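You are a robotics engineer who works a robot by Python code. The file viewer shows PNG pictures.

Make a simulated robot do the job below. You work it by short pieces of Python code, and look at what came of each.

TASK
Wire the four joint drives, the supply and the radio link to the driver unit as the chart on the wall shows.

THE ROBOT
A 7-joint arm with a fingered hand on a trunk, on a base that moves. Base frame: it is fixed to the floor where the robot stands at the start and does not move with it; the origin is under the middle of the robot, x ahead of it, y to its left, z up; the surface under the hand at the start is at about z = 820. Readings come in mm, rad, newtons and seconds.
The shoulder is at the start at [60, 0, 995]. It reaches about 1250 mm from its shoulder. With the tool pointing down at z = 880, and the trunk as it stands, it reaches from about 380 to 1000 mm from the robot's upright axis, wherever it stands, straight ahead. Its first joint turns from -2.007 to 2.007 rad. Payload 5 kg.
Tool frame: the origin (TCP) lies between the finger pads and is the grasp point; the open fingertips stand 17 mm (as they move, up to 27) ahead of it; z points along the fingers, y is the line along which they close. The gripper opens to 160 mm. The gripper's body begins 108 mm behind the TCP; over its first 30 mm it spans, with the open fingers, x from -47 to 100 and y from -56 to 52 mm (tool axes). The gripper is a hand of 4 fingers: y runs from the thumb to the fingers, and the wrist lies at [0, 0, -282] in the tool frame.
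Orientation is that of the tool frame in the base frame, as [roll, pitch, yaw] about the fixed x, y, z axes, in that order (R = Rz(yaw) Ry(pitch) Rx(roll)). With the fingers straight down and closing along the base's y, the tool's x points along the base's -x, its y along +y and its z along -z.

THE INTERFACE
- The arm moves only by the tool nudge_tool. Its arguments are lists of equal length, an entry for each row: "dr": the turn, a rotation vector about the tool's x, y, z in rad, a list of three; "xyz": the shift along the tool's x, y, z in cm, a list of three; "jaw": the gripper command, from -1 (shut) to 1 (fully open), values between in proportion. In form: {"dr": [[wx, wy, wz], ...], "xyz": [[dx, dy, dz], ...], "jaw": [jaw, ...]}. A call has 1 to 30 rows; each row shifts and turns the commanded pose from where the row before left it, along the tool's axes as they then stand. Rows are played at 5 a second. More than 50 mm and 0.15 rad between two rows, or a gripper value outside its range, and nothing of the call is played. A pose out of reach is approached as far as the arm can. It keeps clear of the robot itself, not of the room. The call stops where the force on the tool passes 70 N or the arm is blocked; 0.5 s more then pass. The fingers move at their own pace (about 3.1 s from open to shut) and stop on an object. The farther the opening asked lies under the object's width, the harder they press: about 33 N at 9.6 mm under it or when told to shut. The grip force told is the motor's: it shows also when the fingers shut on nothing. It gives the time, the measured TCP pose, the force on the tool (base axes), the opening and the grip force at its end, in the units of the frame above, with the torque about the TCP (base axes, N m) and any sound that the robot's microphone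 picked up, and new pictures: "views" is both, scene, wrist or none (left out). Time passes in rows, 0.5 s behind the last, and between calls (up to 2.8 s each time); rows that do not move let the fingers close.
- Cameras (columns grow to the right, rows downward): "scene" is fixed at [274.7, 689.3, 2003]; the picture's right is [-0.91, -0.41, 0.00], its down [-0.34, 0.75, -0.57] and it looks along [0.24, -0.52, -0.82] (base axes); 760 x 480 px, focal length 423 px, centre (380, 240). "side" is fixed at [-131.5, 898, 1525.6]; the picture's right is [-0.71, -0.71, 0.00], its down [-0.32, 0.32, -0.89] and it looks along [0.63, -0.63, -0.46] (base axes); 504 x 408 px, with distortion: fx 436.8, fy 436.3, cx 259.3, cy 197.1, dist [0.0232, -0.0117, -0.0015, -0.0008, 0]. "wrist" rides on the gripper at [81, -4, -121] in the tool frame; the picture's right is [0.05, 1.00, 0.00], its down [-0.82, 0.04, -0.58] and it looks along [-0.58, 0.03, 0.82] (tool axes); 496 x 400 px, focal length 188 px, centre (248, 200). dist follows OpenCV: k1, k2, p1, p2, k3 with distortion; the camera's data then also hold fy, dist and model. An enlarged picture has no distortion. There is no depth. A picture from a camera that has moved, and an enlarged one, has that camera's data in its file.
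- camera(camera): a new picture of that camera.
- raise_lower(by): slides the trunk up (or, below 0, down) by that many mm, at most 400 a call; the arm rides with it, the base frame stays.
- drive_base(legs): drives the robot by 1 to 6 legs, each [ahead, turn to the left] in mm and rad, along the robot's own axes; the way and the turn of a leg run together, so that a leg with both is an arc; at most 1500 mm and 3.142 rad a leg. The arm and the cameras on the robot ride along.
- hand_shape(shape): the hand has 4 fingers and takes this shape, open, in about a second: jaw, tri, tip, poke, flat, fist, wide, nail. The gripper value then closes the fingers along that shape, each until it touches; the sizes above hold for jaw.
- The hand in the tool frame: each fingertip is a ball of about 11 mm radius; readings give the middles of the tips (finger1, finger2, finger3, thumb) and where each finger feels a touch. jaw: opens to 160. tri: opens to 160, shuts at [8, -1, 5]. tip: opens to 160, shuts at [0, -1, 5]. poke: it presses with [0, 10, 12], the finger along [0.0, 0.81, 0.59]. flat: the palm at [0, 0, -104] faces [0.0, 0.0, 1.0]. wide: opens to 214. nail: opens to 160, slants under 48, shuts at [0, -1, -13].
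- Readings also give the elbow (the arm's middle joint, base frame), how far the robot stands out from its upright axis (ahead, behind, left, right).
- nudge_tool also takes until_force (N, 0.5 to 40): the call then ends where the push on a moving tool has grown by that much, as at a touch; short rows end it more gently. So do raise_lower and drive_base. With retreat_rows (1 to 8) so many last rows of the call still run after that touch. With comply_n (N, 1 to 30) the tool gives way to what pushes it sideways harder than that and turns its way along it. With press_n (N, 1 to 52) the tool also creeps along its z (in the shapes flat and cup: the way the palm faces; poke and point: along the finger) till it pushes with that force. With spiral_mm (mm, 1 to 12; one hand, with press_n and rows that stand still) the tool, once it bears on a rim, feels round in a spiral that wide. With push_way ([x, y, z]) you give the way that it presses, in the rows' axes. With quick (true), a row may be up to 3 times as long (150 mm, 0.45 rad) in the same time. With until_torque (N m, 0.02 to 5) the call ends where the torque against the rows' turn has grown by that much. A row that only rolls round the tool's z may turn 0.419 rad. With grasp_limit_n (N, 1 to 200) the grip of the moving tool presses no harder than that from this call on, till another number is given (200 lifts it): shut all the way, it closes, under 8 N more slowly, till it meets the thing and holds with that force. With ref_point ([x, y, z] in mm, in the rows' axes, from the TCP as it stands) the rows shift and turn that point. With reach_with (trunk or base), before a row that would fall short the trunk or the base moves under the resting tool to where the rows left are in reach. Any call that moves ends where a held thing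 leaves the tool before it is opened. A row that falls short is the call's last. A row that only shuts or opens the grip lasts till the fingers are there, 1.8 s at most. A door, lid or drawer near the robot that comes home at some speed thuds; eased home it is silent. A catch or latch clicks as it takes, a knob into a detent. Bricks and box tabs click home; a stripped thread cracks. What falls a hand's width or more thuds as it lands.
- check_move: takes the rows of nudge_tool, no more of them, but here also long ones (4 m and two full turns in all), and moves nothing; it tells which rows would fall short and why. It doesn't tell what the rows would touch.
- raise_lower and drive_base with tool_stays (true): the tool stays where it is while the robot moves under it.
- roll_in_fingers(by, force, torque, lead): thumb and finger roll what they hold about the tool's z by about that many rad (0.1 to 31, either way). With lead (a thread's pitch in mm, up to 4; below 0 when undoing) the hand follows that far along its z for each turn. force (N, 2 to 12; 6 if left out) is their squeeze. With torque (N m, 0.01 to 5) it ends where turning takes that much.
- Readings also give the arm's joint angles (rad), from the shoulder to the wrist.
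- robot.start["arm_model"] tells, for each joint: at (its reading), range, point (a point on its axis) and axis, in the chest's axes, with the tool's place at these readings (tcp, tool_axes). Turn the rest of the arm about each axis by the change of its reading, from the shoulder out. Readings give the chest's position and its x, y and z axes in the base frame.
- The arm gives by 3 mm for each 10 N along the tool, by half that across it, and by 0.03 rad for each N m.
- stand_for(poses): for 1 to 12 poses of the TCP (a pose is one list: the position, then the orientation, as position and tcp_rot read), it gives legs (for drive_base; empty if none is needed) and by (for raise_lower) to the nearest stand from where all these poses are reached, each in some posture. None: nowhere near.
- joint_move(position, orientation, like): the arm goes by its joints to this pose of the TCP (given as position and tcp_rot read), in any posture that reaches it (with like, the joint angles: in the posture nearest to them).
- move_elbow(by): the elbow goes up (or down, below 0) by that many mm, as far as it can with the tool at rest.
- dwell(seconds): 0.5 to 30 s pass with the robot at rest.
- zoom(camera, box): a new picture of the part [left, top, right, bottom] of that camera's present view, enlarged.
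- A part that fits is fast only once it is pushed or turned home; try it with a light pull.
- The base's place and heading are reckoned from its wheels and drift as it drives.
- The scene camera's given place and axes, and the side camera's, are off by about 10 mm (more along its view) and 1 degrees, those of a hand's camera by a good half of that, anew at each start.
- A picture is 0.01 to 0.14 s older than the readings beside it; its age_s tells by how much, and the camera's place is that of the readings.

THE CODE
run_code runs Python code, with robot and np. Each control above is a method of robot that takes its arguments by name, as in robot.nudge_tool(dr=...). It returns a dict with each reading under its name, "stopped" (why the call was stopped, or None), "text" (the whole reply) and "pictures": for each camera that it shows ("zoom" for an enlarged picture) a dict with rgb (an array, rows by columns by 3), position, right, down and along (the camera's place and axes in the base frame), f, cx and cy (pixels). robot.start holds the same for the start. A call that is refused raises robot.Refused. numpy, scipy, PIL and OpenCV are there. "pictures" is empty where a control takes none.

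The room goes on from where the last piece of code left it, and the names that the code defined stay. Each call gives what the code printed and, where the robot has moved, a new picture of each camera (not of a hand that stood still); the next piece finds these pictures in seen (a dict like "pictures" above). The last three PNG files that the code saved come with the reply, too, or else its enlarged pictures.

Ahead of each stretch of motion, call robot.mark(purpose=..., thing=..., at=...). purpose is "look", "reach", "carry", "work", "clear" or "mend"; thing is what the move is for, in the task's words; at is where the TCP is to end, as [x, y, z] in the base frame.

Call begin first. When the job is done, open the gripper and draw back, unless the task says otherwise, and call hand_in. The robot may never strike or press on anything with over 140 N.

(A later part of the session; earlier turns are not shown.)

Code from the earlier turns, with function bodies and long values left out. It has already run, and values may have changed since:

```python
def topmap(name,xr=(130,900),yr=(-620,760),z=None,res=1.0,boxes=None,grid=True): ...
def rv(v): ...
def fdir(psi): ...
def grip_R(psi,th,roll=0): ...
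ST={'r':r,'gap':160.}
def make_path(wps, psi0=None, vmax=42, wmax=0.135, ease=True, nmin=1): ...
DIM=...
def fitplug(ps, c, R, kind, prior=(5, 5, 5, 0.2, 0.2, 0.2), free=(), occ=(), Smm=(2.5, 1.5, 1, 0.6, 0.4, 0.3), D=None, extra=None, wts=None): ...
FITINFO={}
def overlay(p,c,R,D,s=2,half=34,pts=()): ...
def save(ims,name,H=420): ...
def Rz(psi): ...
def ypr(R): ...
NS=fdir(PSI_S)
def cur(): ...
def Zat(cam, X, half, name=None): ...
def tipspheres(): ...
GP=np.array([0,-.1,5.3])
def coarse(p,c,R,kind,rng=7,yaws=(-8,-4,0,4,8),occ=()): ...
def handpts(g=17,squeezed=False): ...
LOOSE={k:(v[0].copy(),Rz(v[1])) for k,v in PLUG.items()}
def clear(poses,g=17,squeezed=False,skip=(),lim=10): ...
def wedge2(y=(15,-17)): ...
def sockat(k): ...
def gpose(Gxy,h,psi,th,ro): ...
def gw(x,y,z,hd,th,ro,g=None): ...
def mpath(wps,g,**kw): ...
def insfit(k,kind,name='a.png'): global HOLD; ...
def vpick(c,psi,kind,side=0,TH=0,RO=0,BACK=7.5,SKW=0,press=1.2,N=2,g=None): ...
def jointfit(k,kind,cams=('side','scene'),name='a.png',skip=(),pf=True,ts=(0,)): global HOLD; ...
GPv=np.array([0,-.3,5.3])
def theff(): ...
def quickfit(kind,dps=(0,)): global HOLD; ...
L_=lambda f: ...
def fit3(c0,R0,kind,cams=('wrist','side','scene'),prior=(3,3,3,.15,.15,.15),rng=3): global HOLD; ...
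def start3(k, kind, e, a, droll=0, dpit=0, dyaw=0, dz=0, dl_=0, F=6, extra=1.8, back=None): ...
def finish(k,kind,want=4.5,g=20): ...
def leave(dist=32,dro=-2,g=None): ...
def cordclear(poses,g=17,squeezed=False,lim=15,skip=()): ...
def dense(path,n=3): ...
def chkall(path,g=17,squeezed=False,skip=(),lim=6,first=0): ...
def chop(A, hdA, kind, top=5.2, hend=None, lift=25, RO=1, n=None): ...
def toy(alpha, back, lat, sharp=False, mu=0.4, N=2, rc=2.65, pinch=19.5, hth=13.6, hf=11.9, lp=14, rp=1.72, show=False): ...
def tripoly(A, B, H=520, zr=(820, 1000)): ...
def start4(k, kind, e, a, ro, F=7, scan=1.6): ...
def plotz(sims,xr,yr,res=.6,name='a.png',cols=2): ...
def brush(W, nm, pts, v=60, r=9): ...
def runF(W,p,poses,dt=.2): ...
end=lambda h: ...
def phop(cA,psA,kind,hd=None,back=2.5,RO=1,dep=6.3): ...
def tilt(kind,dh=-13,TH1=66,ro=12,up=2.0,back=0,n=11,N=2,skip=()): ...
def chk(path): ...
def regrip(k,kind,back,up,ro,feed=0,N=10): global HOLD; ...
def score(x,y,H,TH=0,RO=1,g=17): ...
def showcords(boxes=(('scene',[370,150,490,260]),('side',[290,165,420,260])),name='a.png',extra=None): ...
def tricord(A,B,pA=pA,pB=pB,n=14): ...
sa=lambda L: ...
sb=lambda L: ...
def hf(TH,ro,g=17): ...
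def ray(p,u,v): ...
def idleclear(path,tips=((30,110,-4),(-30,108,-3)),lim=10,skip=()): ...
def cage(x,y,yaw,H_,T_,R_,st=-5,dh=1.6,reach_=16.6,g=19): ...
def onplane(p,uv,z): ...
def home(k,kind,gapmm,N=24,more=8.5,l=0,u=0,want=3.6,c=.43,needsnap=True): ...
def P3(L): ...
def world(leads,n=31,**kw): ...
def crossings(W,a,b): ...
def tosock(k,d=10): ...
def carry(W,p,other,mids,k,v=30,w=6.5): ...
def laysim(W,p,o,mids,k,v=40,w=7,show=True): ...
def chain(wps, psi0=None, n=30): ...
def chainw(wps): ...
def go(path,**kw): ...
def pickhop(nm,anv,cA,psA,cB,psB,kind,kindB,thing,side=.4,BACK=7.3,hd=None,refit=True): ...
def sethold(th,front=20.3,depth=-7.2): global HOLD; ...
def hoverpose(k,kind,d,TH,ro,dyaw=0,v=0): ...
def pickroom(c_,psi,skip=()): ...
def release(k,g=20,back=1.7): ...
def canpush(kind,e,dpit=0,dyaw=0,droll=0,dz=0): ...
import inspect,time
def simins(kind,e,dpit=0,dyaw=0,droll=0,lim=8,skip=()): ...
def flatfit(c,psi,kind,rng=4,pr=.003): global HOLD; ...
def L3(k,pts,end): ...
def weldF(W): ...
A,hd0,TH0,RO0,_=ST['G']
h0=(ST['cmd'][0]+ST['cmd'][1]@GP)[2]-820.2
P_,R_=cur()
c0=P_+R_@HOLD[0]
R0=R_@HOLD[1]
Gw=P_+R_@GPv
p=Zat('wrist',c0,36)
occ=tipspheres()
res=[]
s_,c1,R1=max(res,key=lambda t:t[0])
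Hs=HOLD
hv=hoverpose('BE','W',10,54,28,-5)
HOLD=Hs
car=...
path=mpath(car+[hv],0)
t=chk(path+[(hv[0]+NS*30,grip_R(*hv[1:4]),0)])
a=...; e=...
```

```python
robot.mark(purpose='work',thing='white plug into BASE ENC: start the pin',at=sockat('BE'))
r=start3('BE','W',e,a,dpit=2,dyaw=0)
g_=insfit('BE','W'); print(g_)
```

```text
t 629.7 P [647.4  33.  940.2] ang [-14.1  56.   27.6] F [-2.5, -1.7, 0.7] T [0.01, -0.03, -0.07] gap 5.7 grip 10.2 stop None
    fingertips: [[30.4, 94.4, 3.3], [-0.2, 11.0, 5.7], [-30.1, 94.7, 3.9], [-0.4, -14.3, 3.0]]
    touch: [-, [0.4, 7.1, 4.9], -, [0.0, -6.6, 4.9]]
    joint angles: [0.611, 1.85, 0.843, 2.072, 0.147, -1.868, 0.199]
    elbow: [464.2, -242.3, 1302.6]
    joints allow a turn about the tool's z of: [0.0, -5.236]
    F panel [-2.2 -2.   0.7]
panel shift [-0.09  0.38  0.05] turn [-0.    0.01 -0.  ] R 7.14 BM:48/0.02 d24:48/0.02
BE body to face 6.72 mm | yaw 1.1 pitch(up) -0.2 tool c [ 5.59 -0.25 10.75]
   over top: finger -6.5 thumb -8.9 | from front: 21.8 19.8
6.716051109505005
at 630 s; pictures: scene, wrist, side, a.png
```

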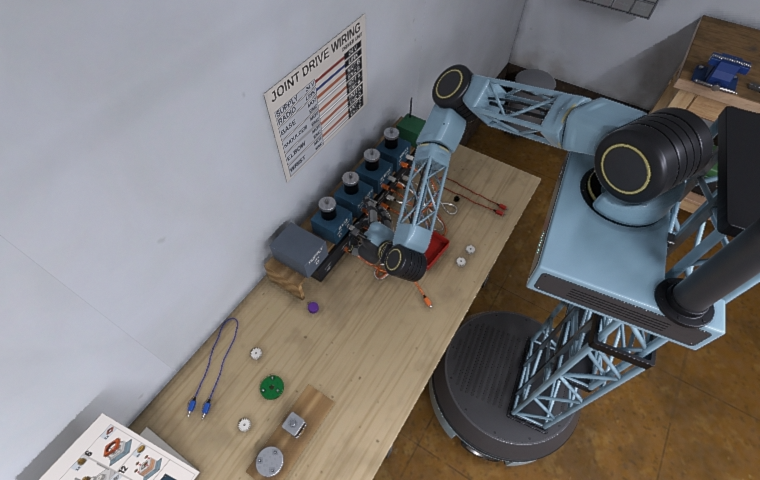

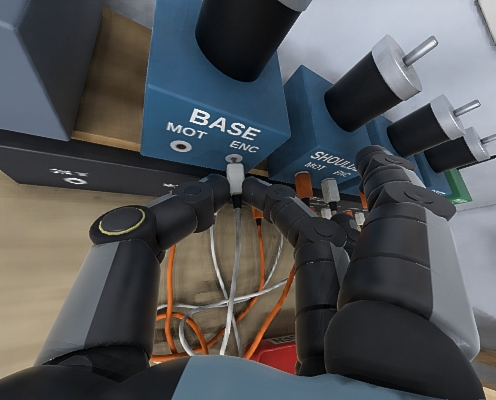

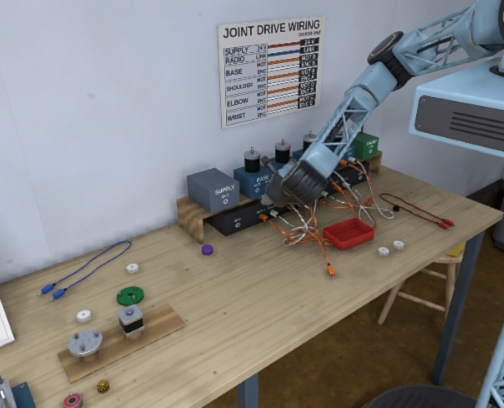

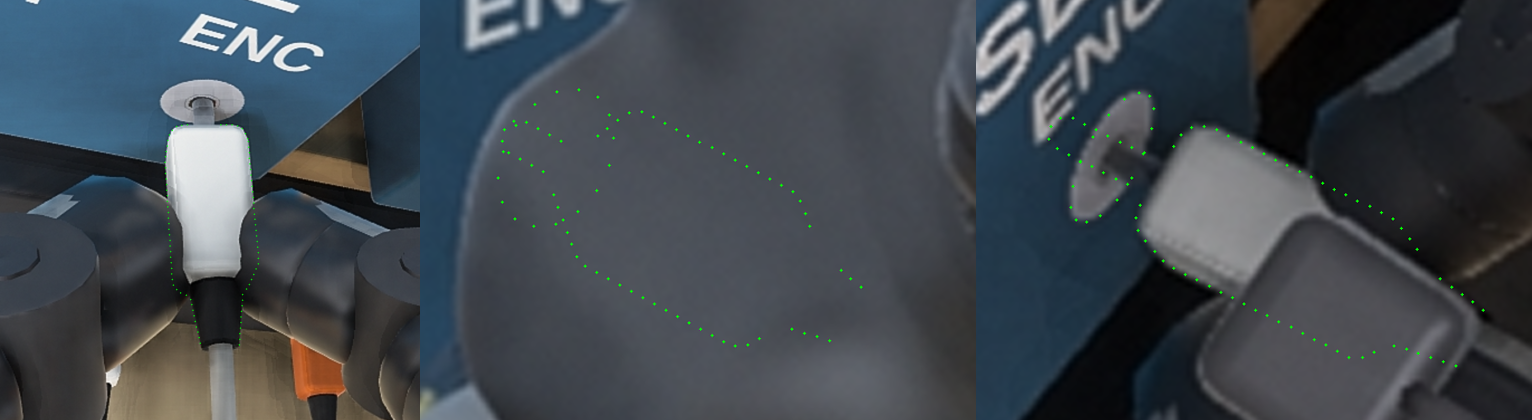

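```python
ST['unroll']=0; ST['gopen']=20
ok=home('BE','W',g_,N=23,more=7.3,l=-.5,u=.5,c=.49); print(ok)
```

```text
t 631.5 P [655.7  33.  940. ] ang [-14.   55.7  27.7] F [-19.0, -0.4, -1.7] T [0.03, 0.0, -0.11] gap 5.3 grip 23.1 stop None
    fingertips: [[29.2, 95.4, 5.1], [-0.4, 11.0, 4.4], [-29.6, 94.6, 5.1], [-0.1, -14.2, 2.9]]
    touch: [-, [-0.2, 6.9, 4.3], -, [-0.1, -6.1, 3.7]]
    joint angles: [0.609, 1.843, 0.85, 2.056, 0.159, -1.847, 0.194]
    elbow: [464.5, -242.0, 1305.2]
    joints allow a turn about the tool's z of: [0.0, -5.061]
    heard: snap
    F panel [-18.8  -3.   -1.7]
panel shift [-0.11 -1.78  0.35] turn [ 0.01 -0.03 -0.01] R 7.14 BM:48/0.02 d24:48/0.02
BE body to face -0.95 mm | yaw 0.5 pitch(up) -0.4 tool c [ 5.18  0.13 10.79]
   over top: finger -6.5 thumb -8.4 | from front: 21.4 19.7
t 632.8 back 11.0 pull [ 4.5  1.3 -0.4] []
panel shift [-0.58 -0.96  0.68] turn [ 0.01  0.02 -0.05] R 7.14 BM:48/0.02 d24:48/0.02
BE body to face -0.90 mm | yaw 1.0 pitch(up) -0.6 tool c [ 6.38 -0.58 11.61]
held 4.5 N; let go 22.7 ['BE', 'EE', 'EM', 'SE', 'SM', 'WE', 'WM', 'dEA', 'dEB', 'dEC', 'dED', 'dMA', 'dMB', 'dMC', 'dMD']
True
at 635 s; pictures: scene, wrist, side, a.png, b.png
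```

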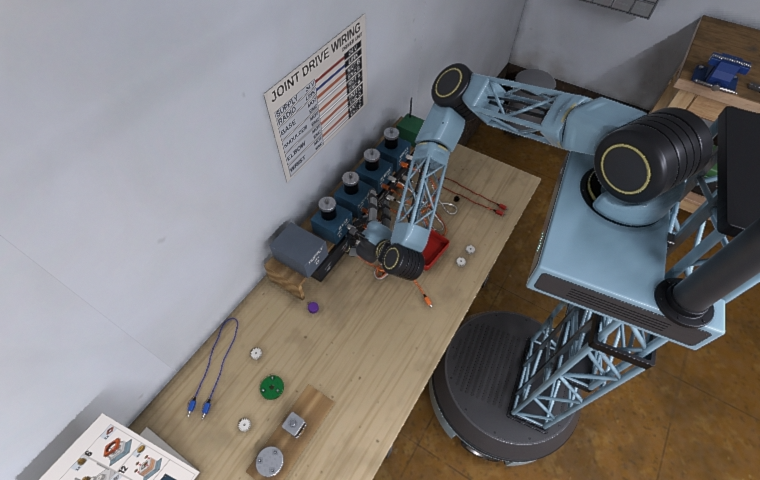

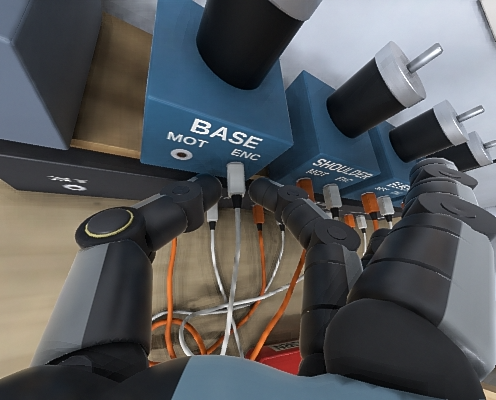

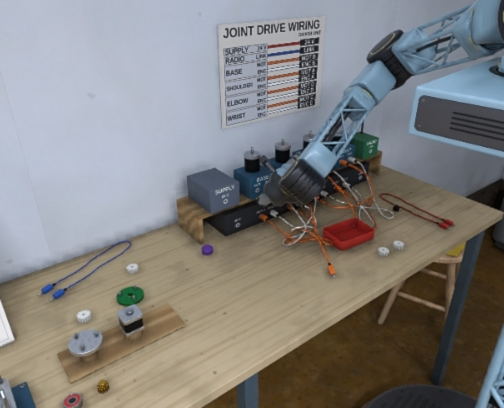

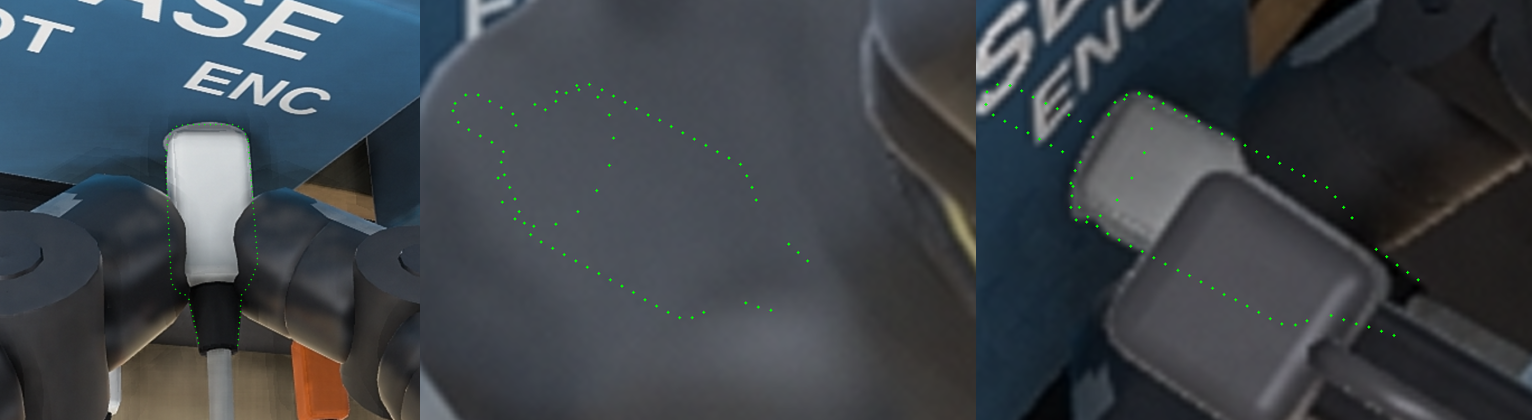

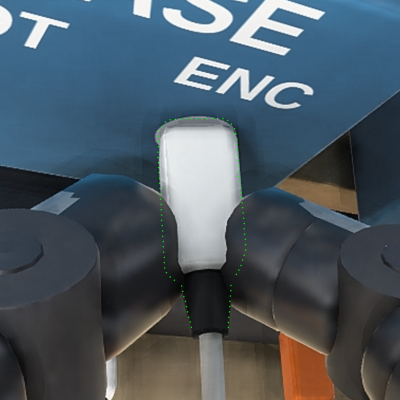

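```python
im=topmap('a.png',(220,900),(-520,760),res=.8)
im=topmap('b.png',(260,720),(-200,330),res=.5)
```

```text
at 635 s; pictures: a.png, b.png
```

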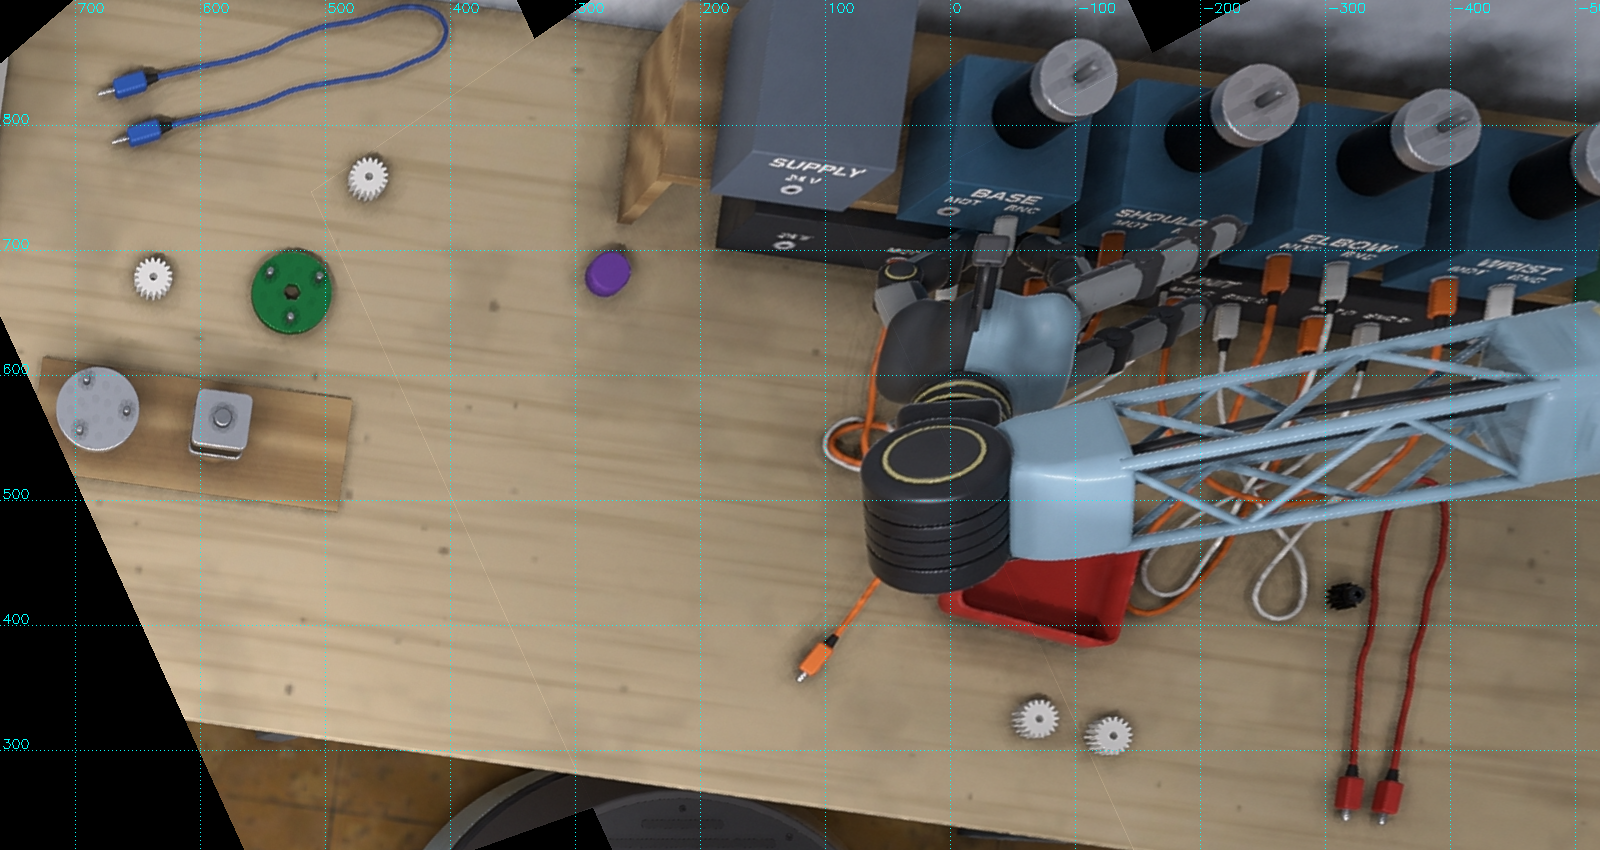

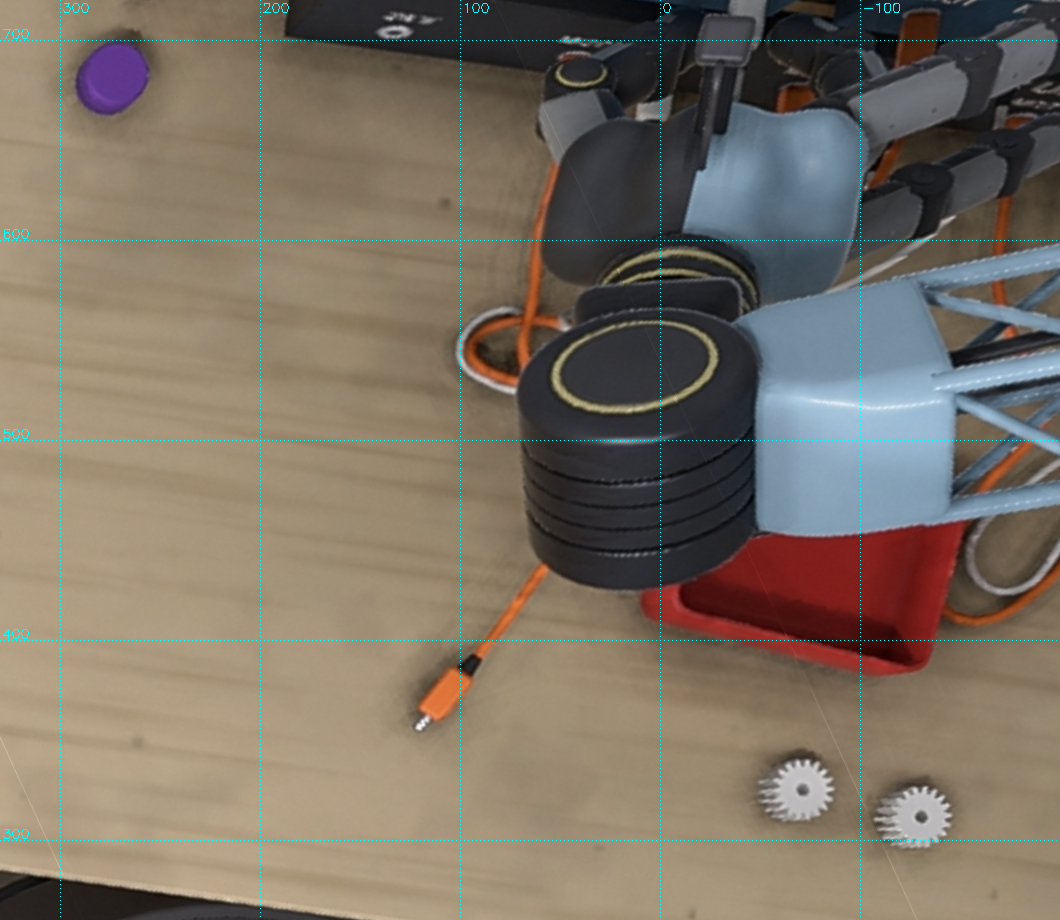

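```python
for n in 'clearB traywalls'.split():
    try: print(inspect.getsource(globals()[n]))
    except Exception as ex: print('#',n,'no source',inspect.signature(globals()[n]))
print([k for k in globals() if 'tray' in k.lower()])
c=np.array([372,108,828.]); ps=[Zat(cam,c,40) for cam in ('scene','side')]; res=[]
for rl in (0,25,45,-25):
    c0,R0_=coarse(ps[0],c,Rz(142)@rv(np.radians([rl,0,0])),'O',rng=8,yaws=(-8,0,8))
    cc,RR,_=fitplug(ps,c0,R0_,'O',prior=(4,4,4,.2,.2,.15),Smm=(2,1.2,.8,.6))
    sc_=sum((wg*np.exp(-(np.abs(((C[:,4:6]-E)*C[:,6:8]).sum(1))/sc/.4)**2)).sum()/len(C) for p,C,E,wg,sc in FITINFO['obs']); print(rl,cc.round(1),ypr(RR).round(1),round(sc_,2)); res.append((sc_,cc,RR))
_,cc,RR=max(res,key=lambda t:t[0])
save([overlay(p,cc,RR,DIM['O']) for p in ps]+[Zat('side',np.array([450,30,840.]),120)['rgb']],'a.png',520)
```

```text
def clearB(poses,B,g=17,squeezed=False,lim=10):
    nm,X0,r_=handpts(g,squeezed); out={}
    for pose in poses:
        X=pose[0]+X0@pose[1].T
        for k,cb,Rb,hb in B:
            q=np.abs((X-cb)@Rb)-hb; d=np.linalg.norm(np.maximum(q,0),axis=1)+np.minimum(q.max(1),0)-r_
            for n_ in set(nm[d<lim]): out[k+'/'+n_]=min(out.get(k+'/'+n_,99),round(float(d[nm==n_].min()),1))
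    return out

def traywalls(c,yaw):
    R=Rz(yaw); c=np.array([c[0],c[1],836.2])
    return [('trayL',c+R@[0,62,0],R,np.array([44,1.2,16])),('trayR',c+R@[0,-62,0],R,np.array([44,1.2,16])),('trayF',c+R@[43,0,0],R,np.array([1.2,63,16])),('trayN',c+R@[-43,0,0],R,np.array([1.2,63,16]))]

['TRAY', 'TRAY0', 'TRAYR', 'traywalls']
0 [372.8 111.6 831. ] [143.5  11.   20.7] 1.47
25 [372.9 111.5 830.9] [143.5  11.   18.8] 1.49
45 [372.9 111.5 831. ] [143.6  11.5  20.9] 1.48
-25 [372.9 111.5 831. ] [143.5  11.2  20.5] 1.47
at 635 s; pictures: a.png
```

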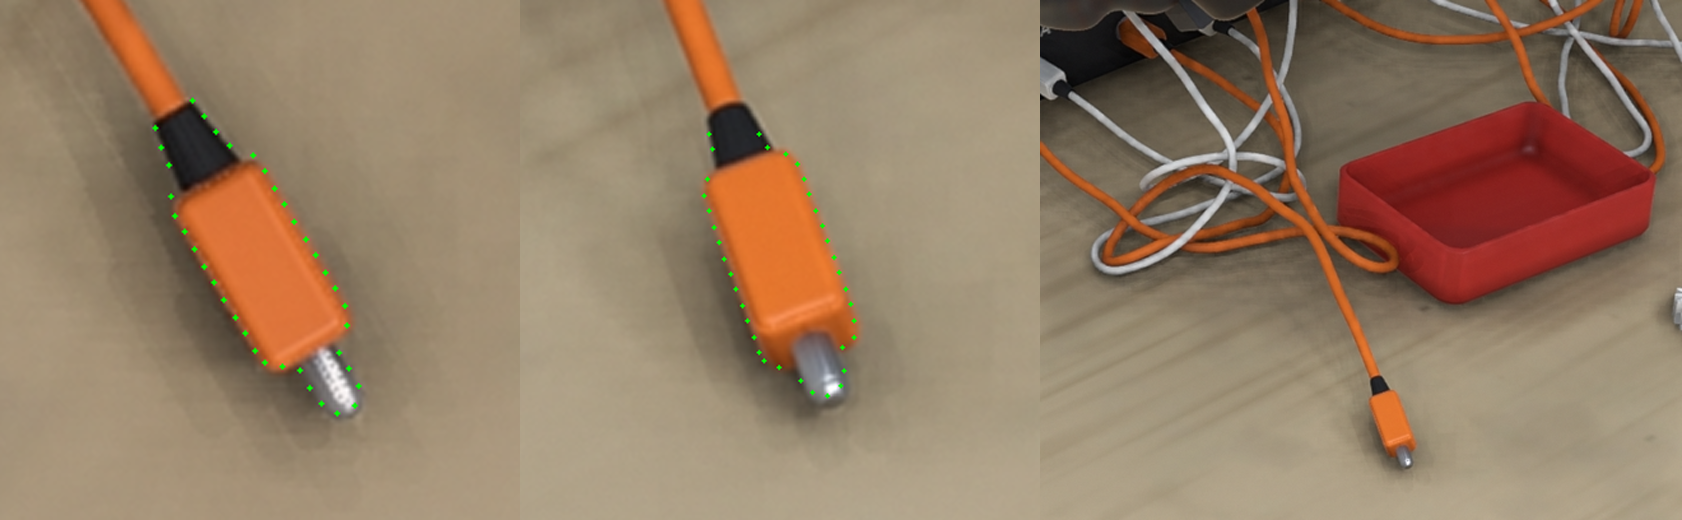

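```python
cO,RO_=cc,RR; psO=ypr(RR)[0]; LOOSE.pop('O3b',None)
pA=Zat('scene',np.array([520,40,850.]),130); pB=Zat('side',np.array([520,30,860.]),130)
G0=cO-fdir(psO)*6.3
def tryp(mid,hd,TH=45,ro=5):
    appr=[leave(30,0)]+mid+[gw(G0[0]+8,G0[1]-6,858,hd,TH,ro,17)]
    path=make_path(appr); return appr,path
for mid in ([gw(590,60,985,5,45,22,18),gw(500,150,965,55,26,12,17),gw(420,150,915,110,28,7,17),gw(392,105,878,136,41,5,17)],
            [gw(590,60,985,5,48,22,18),gw(500,150,965,55,45,12,17),gw(420,150,915,110,45,7,17),gw(392,105,878,136,45,5,17)]):
    appr,path=tryp(mid,141); chkall(path); print(chk(path))
    back=[gw(*G0[:2],835,141,45,5),gw(385,112,875,132,40,8),gw(415,160,915,98,26,11),gw(505,170,955,52,24,16),gw(590,110,968,3,48,25),gw(622,84,950,-10,53,28),gw(665,73,940,-10,53,28)]
    print(chainw(appr+back))
print(clear([gpose(G0,15,141,45,5)],g=17,lim=25))
nm,X0,r_=handpts(17,False); Pg,Rg=gpose(G0,15,141,45,5); X=Pg+X0@Rg.T
for n_ in sorted(set(nm)):
    i=np.nonzero(nm==n_)[0]; j=i[np.argmin(X[i,2]-r_[i])]; print(n_,X[j,:2].round(),'bottom h %.0f'%(X[j,2]-r_[j]-820.2))
```

```text
24 rows {'BE/ftip': -1.8, 'BE/ttip': 0.2, 'BEboot/ftip': 2.5, 'BEboot/ttip': 4.1} {}
every row is in reach
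every row is in reach
23 rows {'BE/ftip': -1.8, 'BE/ttip': 0.2, 'BEboot/ftip': 2.5, 'BEboot/ttip': 4.1} {}
every row is in reach
every row is in reach
{'table/tmid': 15.2, 'table/tDIP': 11.5, 'table/tnail': -1.8, 'table/f3': 7.3, 'table/fDIP': 15.8, 'table/ftip': 5.7, 'table/fmid': 19.2, 'table/ttip': 1.2, 'tray/tprox': 20.9, 'tray/tMCP': 14.6, 'tray/tmid': 24.2}
cam [387.  71.] bottom h 145
f1 [448. 206.] bottom h 50
f3 [483. 182.] bottom h 7
fDIP [415. 125.] bottom h 16
fPIP [445. 119.] bottom h 41
fmid [411. 128.] bottom h 19
fprox [441. 122.] bottom h 46
ftip [390. 123.] bottom h 6
palm [439.   5.] bottom h 64
plate [480.  -2.] bottom h 72
tDIP [374.  66.] bottom h 12
tMCP [377.  31.] bottom h 30
tmid [369.  70.] bottom h 15
tnail [362.  94.] bottom h -2
tprox [372.  34.] bottom h 36
ttip [365.  91.] bottom h 1
wrist [457.  31.] bottom h 76
at 635 s; pictures: scene, wrist, side, 2109_zoom.png, 2110_zoom.png
```

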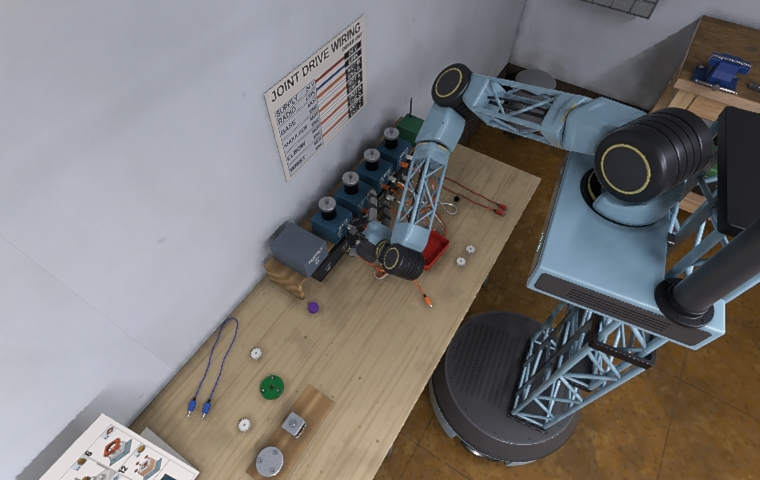

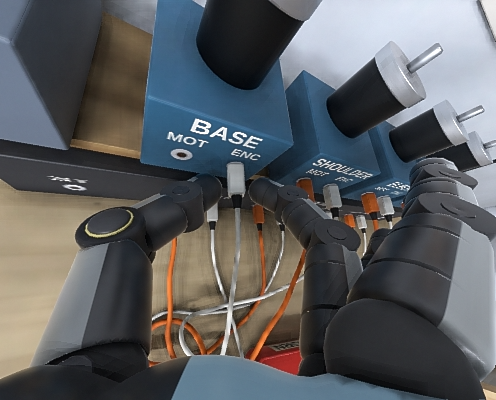

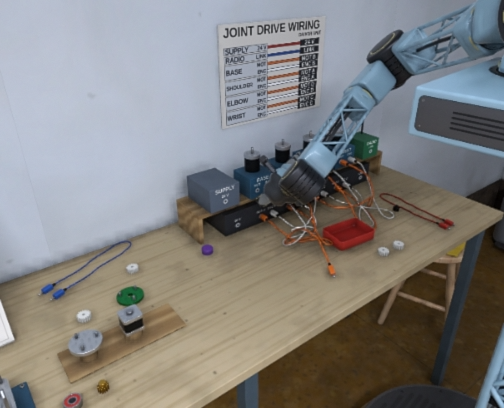

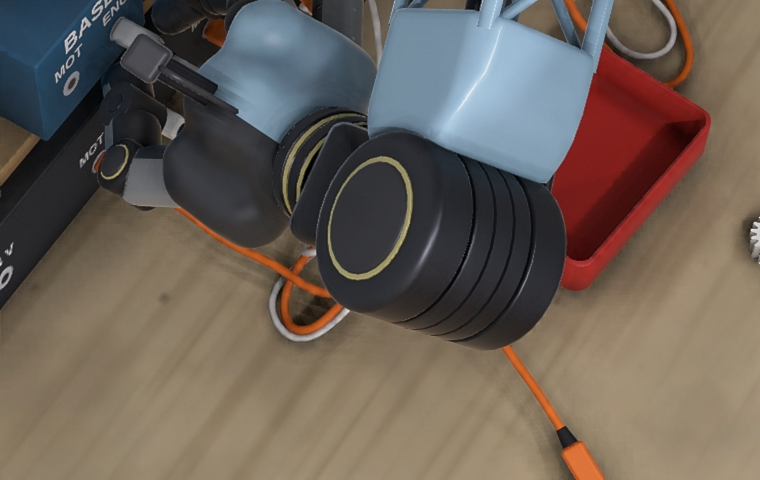

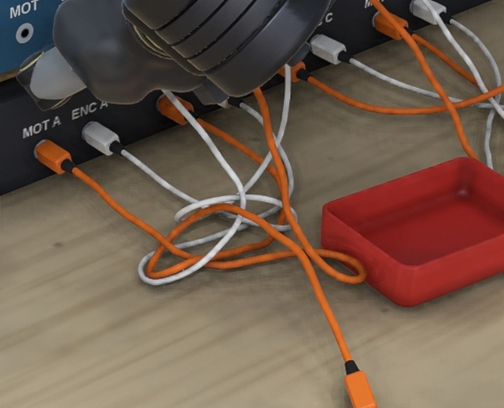

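```python
mid=[gw(590,60,985,5,48,22,18),gw(500,150,965,55,42,12,17),gw(420,150,915,110,42,7,17),gw(392,105,878,136,45,5,17)]
appr,path=tryp(mid,142); chkall(path); t1=chk(path)
back=[gw(*G0[:2],835,142,45,5),gw(388,110,875,134,45,8),gw(420,150,915,108,42,11),gw(505,160,960,55,42,16),gw(590,110,968,3,50,25),gw(622,84,950,-10,53,28),gw(665,73,940,-10,53,28)]
t2=chainw(appr+back); print(t1,t2)
if 'every' in t1 and 'every' in t2:
    robot.mark(purpose='reach',thing='orange lead (BASE MOT - MOT B), second plug',at=[378,107,838])
    r=go(path)
    ps=[Zat('wrist',cO,36)]; occ=tipspheres(); res=[]
    for rl in (-12,0,12):
        c0,R0_=coarse(ps[0],cO,RO_@rv(np.radians([rl,0,0])),'O',rng=5,occ=occ,yaws=(-4,0,4))
        cc,RR,_=fitplug(ps,c0,R0_,'O',prior=(3,3,2,.15,.1,.1),occ=occ,Smm=(1.3,.9,.6,.4,.3))
        _,C,E,wg,sc=FITINFO['obs'][0]; s_=(wg*np.exp(-(np.abs(((C[:,4:6]-E)*C[:,6:8]).sum(1))/sc/.2)**2)).sum()/len(C); print(rl,cc.round(1),ypr(RR).round(1),round(s_,2)); res.append((s_,cc,RR))
    _,cc,RR=max(res,key=lambda t:t[0]); save([overlay(ps[0],cc,RR,DIM['O'])],'a.png',480)
```

```text
23 rows {'BE/ftip': -1.8, 'BE/ttip': 0.3, 'BEboot/ftip': 2.6, 'BEboot/ttip': 4.2} {}
every row is in reach every row is in reach
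23 rows: every row is in reach
t 639.8 P [389.6  99.2 862.1] ang [142.   45.2   5.2] F [-0.4, -0.5, 0.1] T [0.01, -0.02, 0.0] gap 17.2 grip 0.0 stop None
    fingertips: [[30.2, 125.0, -14.9], [0.1, 19.5, 6.1], [-29.9, 124.7, -15.5], [-0.9, -22.4, 5.2]]
    joint angles: [0.749, 1.599, 0.642, 1.913, -0.752, 0.677, -0.588]
    elbow: [444.9, -320.1, 1417.2]
    joints allow a turn about the tool's z of: [5.061, -1.92]
    off aim [ 0.07 -0.38 -1.07] [ 0.4  -0.1  -0.07]
-12 [372.2 111.3 831.3] [146.3  18.5  20.6] 0.89
0 [372.2 111.3 831.2] [146.3  18.5  20.9] 0.89
12 [372.2 111.3 831.1] [146.3  18.4  20.9] 0.89
at 640 s; pictures: scene, wrist, side, a.png
```

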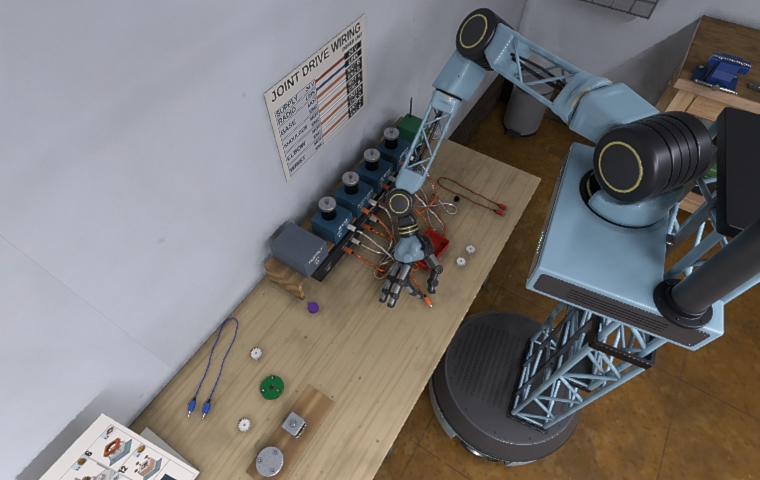

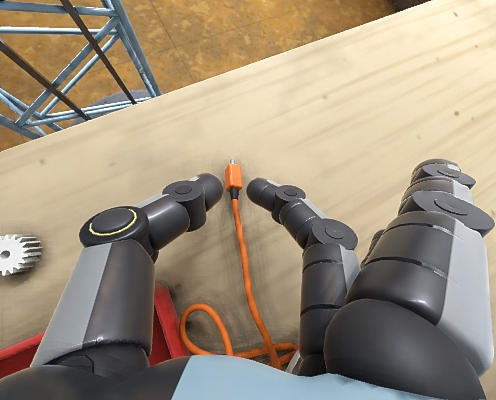

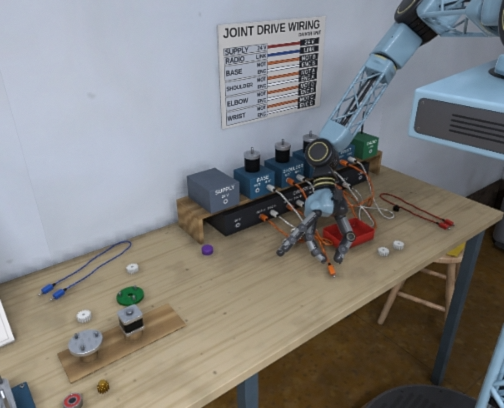

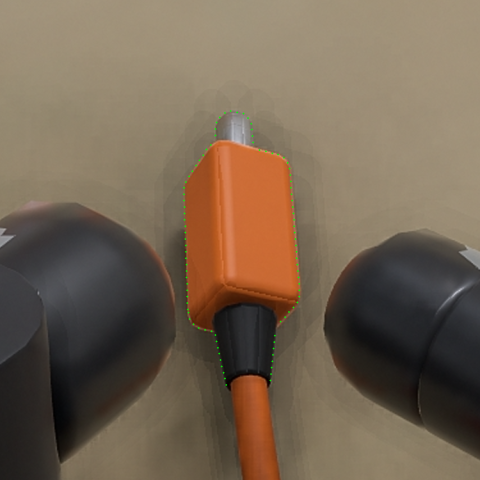

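```python
cO,RO_=cc,RR; psO=ypr(RR)[0]
ST['pitched']=(831.2,18.5)
c2,R2,i1=vpick(np.array([cO[0],cO[1],826.7]),psO,'O',side=-.3,TH=40,RO=4.5,BACK=6.2,SKW=1,press=.3,g=17,N=3)
ST['pitched']=None
def refit(kind,rolls=(-15,0,15),sks=(0,),pits=(0,),name='a.png',c0=None,R0=None):
    global HOLD
    P_,R_=cur()
    if c0 is None: c0=P_+R_@HOLD[0]; R0=R_@HOLD[1]
    Gw=P_+R_@GPv; p=Zat('wrist',c0,36); occ=tipspheres(); res=[]
    for rl in rolls:
      for sk in sks:
       for pt in pits:
        Q=R0@rv(np.radians([0,0,sk]))@rv(np.radians([0,pt,0]))@rv(np.radians([rl,0,0]))@R0.T
        c1,R1,_=fitplug([p],Gw+Q@(c0-Gw),Q@R0,kind,prior=(2,2,1.5,.15,.1,.1),occ=occ,Smm=(1.6,1.1,.7,.5,.35))
        _,C,E,wg,sc=FITINFO['obs'][0]; s_=(wg*np.exp(-(np.abs(((C[:,4:6]-E)*C[:,6:8]).sum(1))/sc/.2)**2)).sum()/len(C); res.append((s_,c1,R1))
    s_,c1,R1=max(res,key=lambda t:t[0]); HOLD=(R_.T@(c1-P_),R_.T@R1); print('score %.2f'%s_,c1.round(1),ypr(R1).round(1),'th %.1f skew %.1f'%(theff(),np.degrees(np.arcsin(-HOLD[1][1,0]))),end=''); wedge2()
    ims=[overlay(p,c1,R1,DIM[kind])]+[overlay(Zat(cam,c1,25),c1,R1,DIM[kind]) for cam in ('side','scene')]
    if name: save(ims,name,450)
    return c1,R1
c1,R1=refit('O')
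```

```text
9 rows: every row is in reach
t 642.2 P [381.1 106.8 841.8] ang [145.2  40.    4.1] F [-0.9, -2.1, 4.2] T [-0.1, 0.13, 0.0] gap 8.3 grip 2.4 stop None
    mean force: [-0.95, -0.9, 4.24]
    fingertips: [[29.9, 112.6, -6.0], [0.0, 15.9, 6.9], [-29.7, 111.6, -5.0], [0.5, -18.2, 5.4]]
    touch: [-, [0.9, 7.0, 5.3], -, [-4.9, -16.4, 14.6]]
    joint angles: [0.644, 1.567, 0.581, 1.944, -0.822, 0.562, -0.51]
    elbow: [475.0, -282.6, 1429.4]
    joints allow a turn about the tool's z of: [5.061, -2.443]
    off aim [0.55 1.2  1.67] [-0.24  0.17 -0.22]
   tip heights f1 53.8 f2 17.7 f3 14.7 thumb 16.6
plug [372.8 111.9 831.7] [146.1  19.6   7.6] tool c [ 0.38 -1.62 13.62] h by touch [0.2, 8.8]
   over top: finger 0.1 thumb -5.1 | from front: 20.4 20.8
score 0.52 [373.  112.1 831.8] [147.7  18.4   7.9] th 58.2 skew 3.8   over top: finger -0.0 thumb -5.0 | from front: 20.6 20.2
at 642 s; pictures: scene, wrist, side, a.png
```

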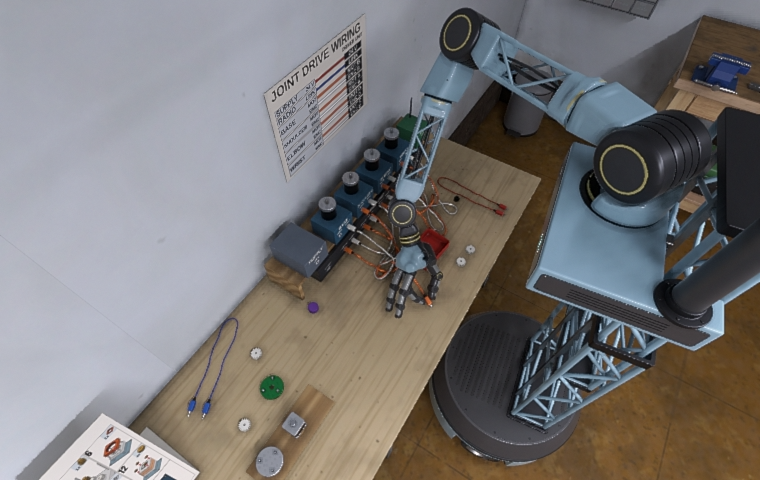

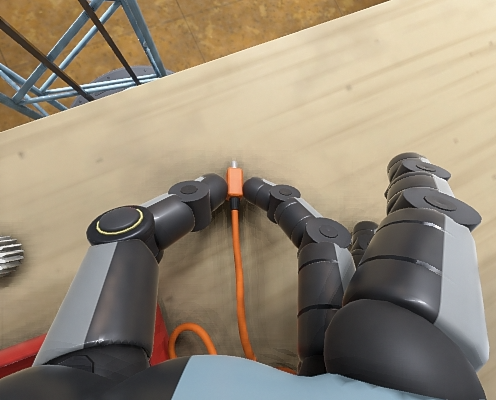

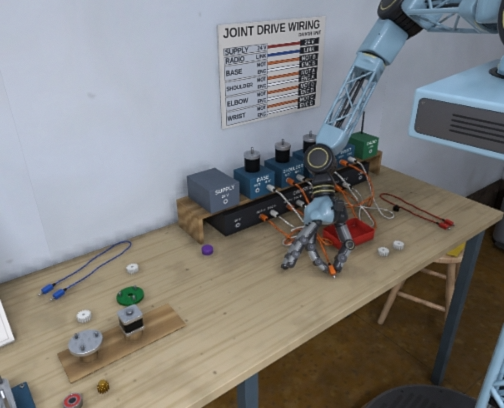

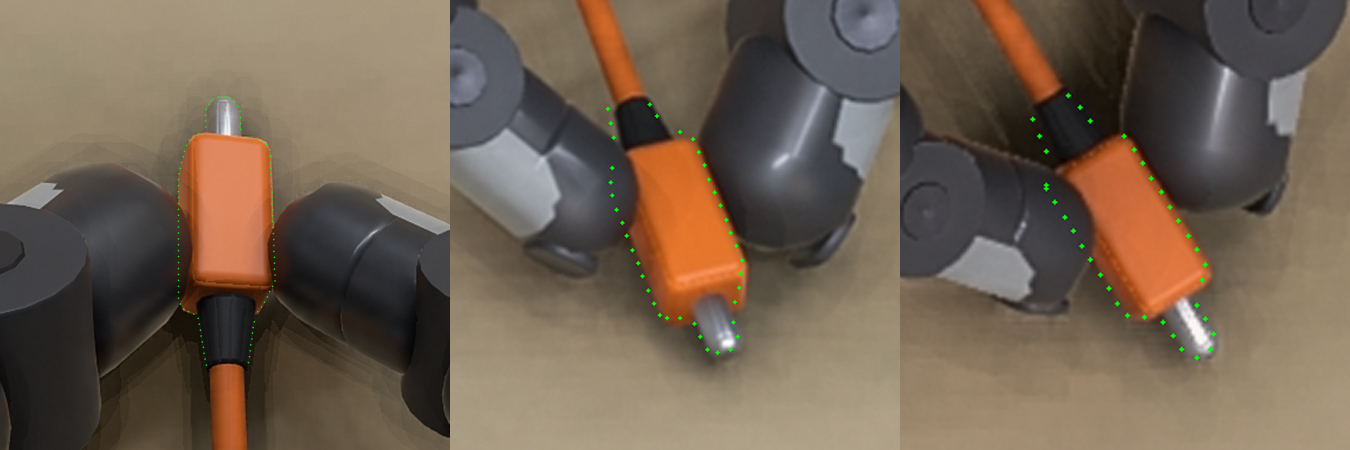

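```python
robot.mark(purpose='carry',thing='orange lead: second plug to BASE MOT',at=[640,79,940])
A,hd0,TH0,RO0,hf0=ST['G']
r=go([(*gpose(A,hf0+3,hd0,TH0,RO0+.5),0),(*gpose(A+np.array([1,0,0]),hf0+8,hd0-1,TH0+1,RO0+1.5),0),(*gpose(A+np.array([2,0,0]),hf0+13,hd0-2,TH0+1.5,RO0+2.5),0)],grasp_limit_n=4.5)
c1,R1=refit('O',rolls=(-12,0))
```

```text
t 643.1 P [382.9 105.2 854. ] ang [143.2  41.3   7. ] F [-0.5, -0.3, 0.4] T [0.0, 0.02, -0.02] gap 7.3 grip 3.3 stop None
    fingertips: [[30.6, 108.5, -3.2], [0.2, 15.6, 7.4], [-29.7, 109.4, -3.6], [-0.4, -16.7, 4.8]]
    touch: [-, [1.2, 7.3, 5.3], -, [-1.7, -6.4, 5.7]]
    joint angles: [0.717, 1.587, 0.613, 1.953, -0.831, 0.574, -0.541]
    elbow: [453.3, -310.5, 1425.8]
    joints allow a turn about the tool's z of: [5.236, -2.443]
    off aim [ 0.76 -0.68  0.72] [-0.   -0.1  -0.13]
score 0.65 [375.5 111.2 843.4] [145.   16.8   4.4] th 57.9 skew 3.8   over top: finger 0.4 thumb -4.4 | from front: 20.9 20.6
at 643 s; pictures: scene, wrist, side, a.png
```

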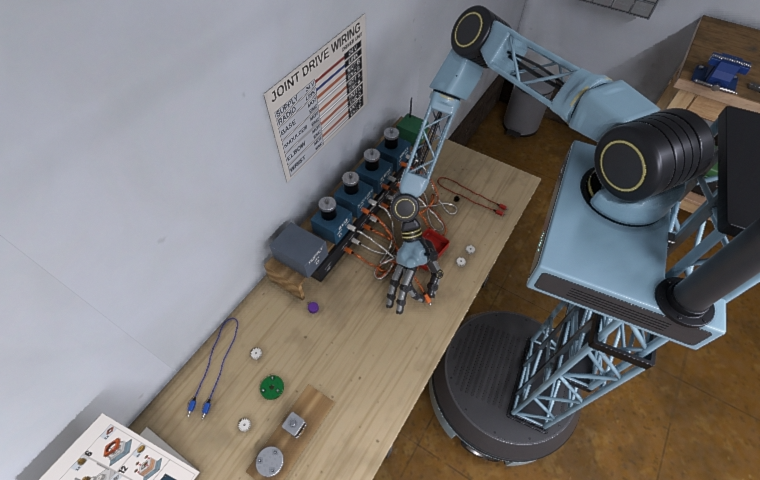

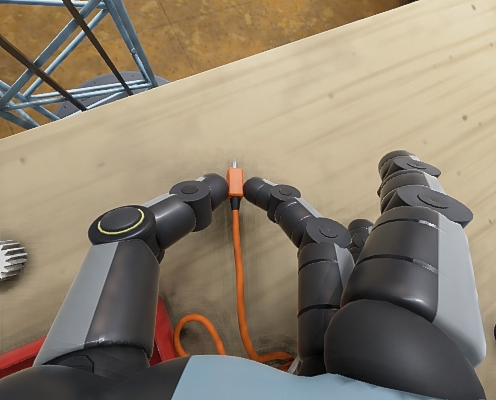

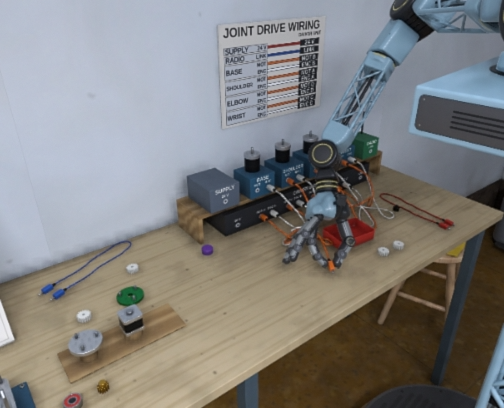

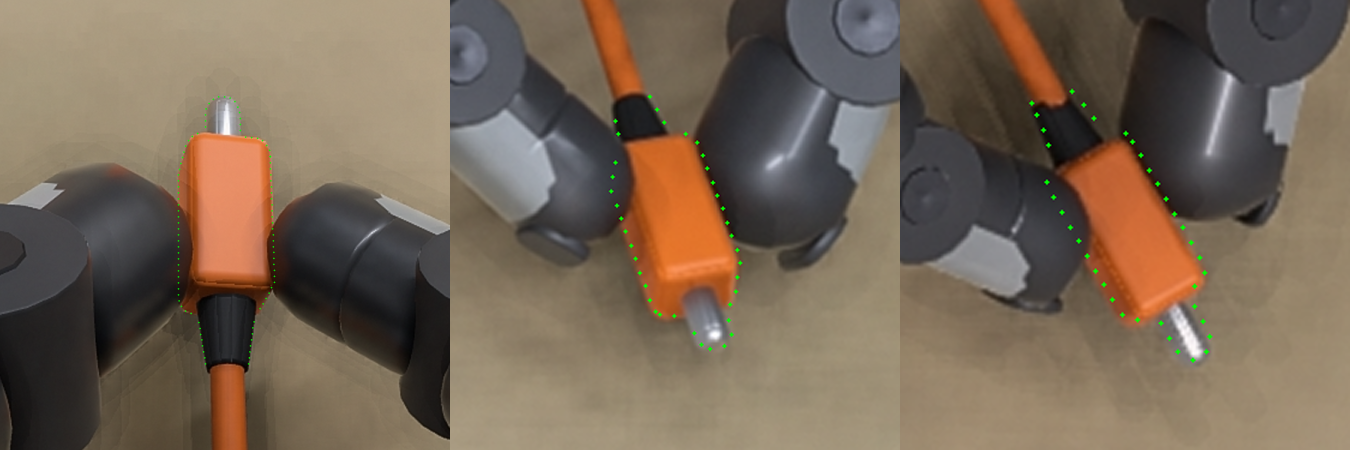

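```python
hv=hoverpose('BM','O',9,55,28,-1); print(np.round(hv[0],1),np.round(hv[1:],1))
def tryc(first,second):
    p1=mpath(first,0); return p1
first=[gw(392,112,866,134,43,8),gw(425,155,885,105,42,10),gw(485,175,905,66,42,14)]
second=[gw(560,145,950,18,48,22),gw(612,92,955,-8,54,28),hv]
p1=mpath(first,0); chkall(p1,g=10,squeezed=True); t=chainw(first+second+[(hv[0]+NS*28,*hv[1:])]); print(chk(p1),t)
if 'every' in t:
    r=go(p1,grasp_limit_n=3.3)
    c1,R1=refit('O',rolls=(-8,0),pits=(0,-6))
```

```text
[643.2  79.  947.5] [-8.8 55.  28.   0. ]
12 rows {} {}
every row is in reach every row is in reach
12 rows: every row is in reach
t 645.9 P [482.  171.2 909.5] ang [66. 42. 14.] F [-0.4, 0.9, -0.2] T [-0.02, 0.01, -0.01] gap 7.0 grip 2.5 stop None
    fingertips: [[30.6, 108.5, -3.2], [0.3, 14.6, 6.9], [-29.7, 109.4, -3.6], [-0.4, -16.7, 4.8]]
    touch: [-, [0.9, 7.1, 4.7], -, [-1.7, -7.2, 6.9]]
    joint angles: [0.705, 1.581, 0.532, 2.316, -0.34, -0.764, -0.133]
    elbow: [453.4, -306.3, 1425.5]
    joints allow a turn about the tool's z of: [1.396, -4.712]
    off aim [ 0.19 -1.1  -0.28] [ 0.14 -0.18  0.04]
score 0.64 [488.6 179.7 897.9] [67.6 12.6 -2.7] th 54.1 skew 4.6   over top: finger 1.1 thumb -3.6 | from front: 21.5 20.6
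at 646 s; pictures: scene, wrist, side, a.png
```

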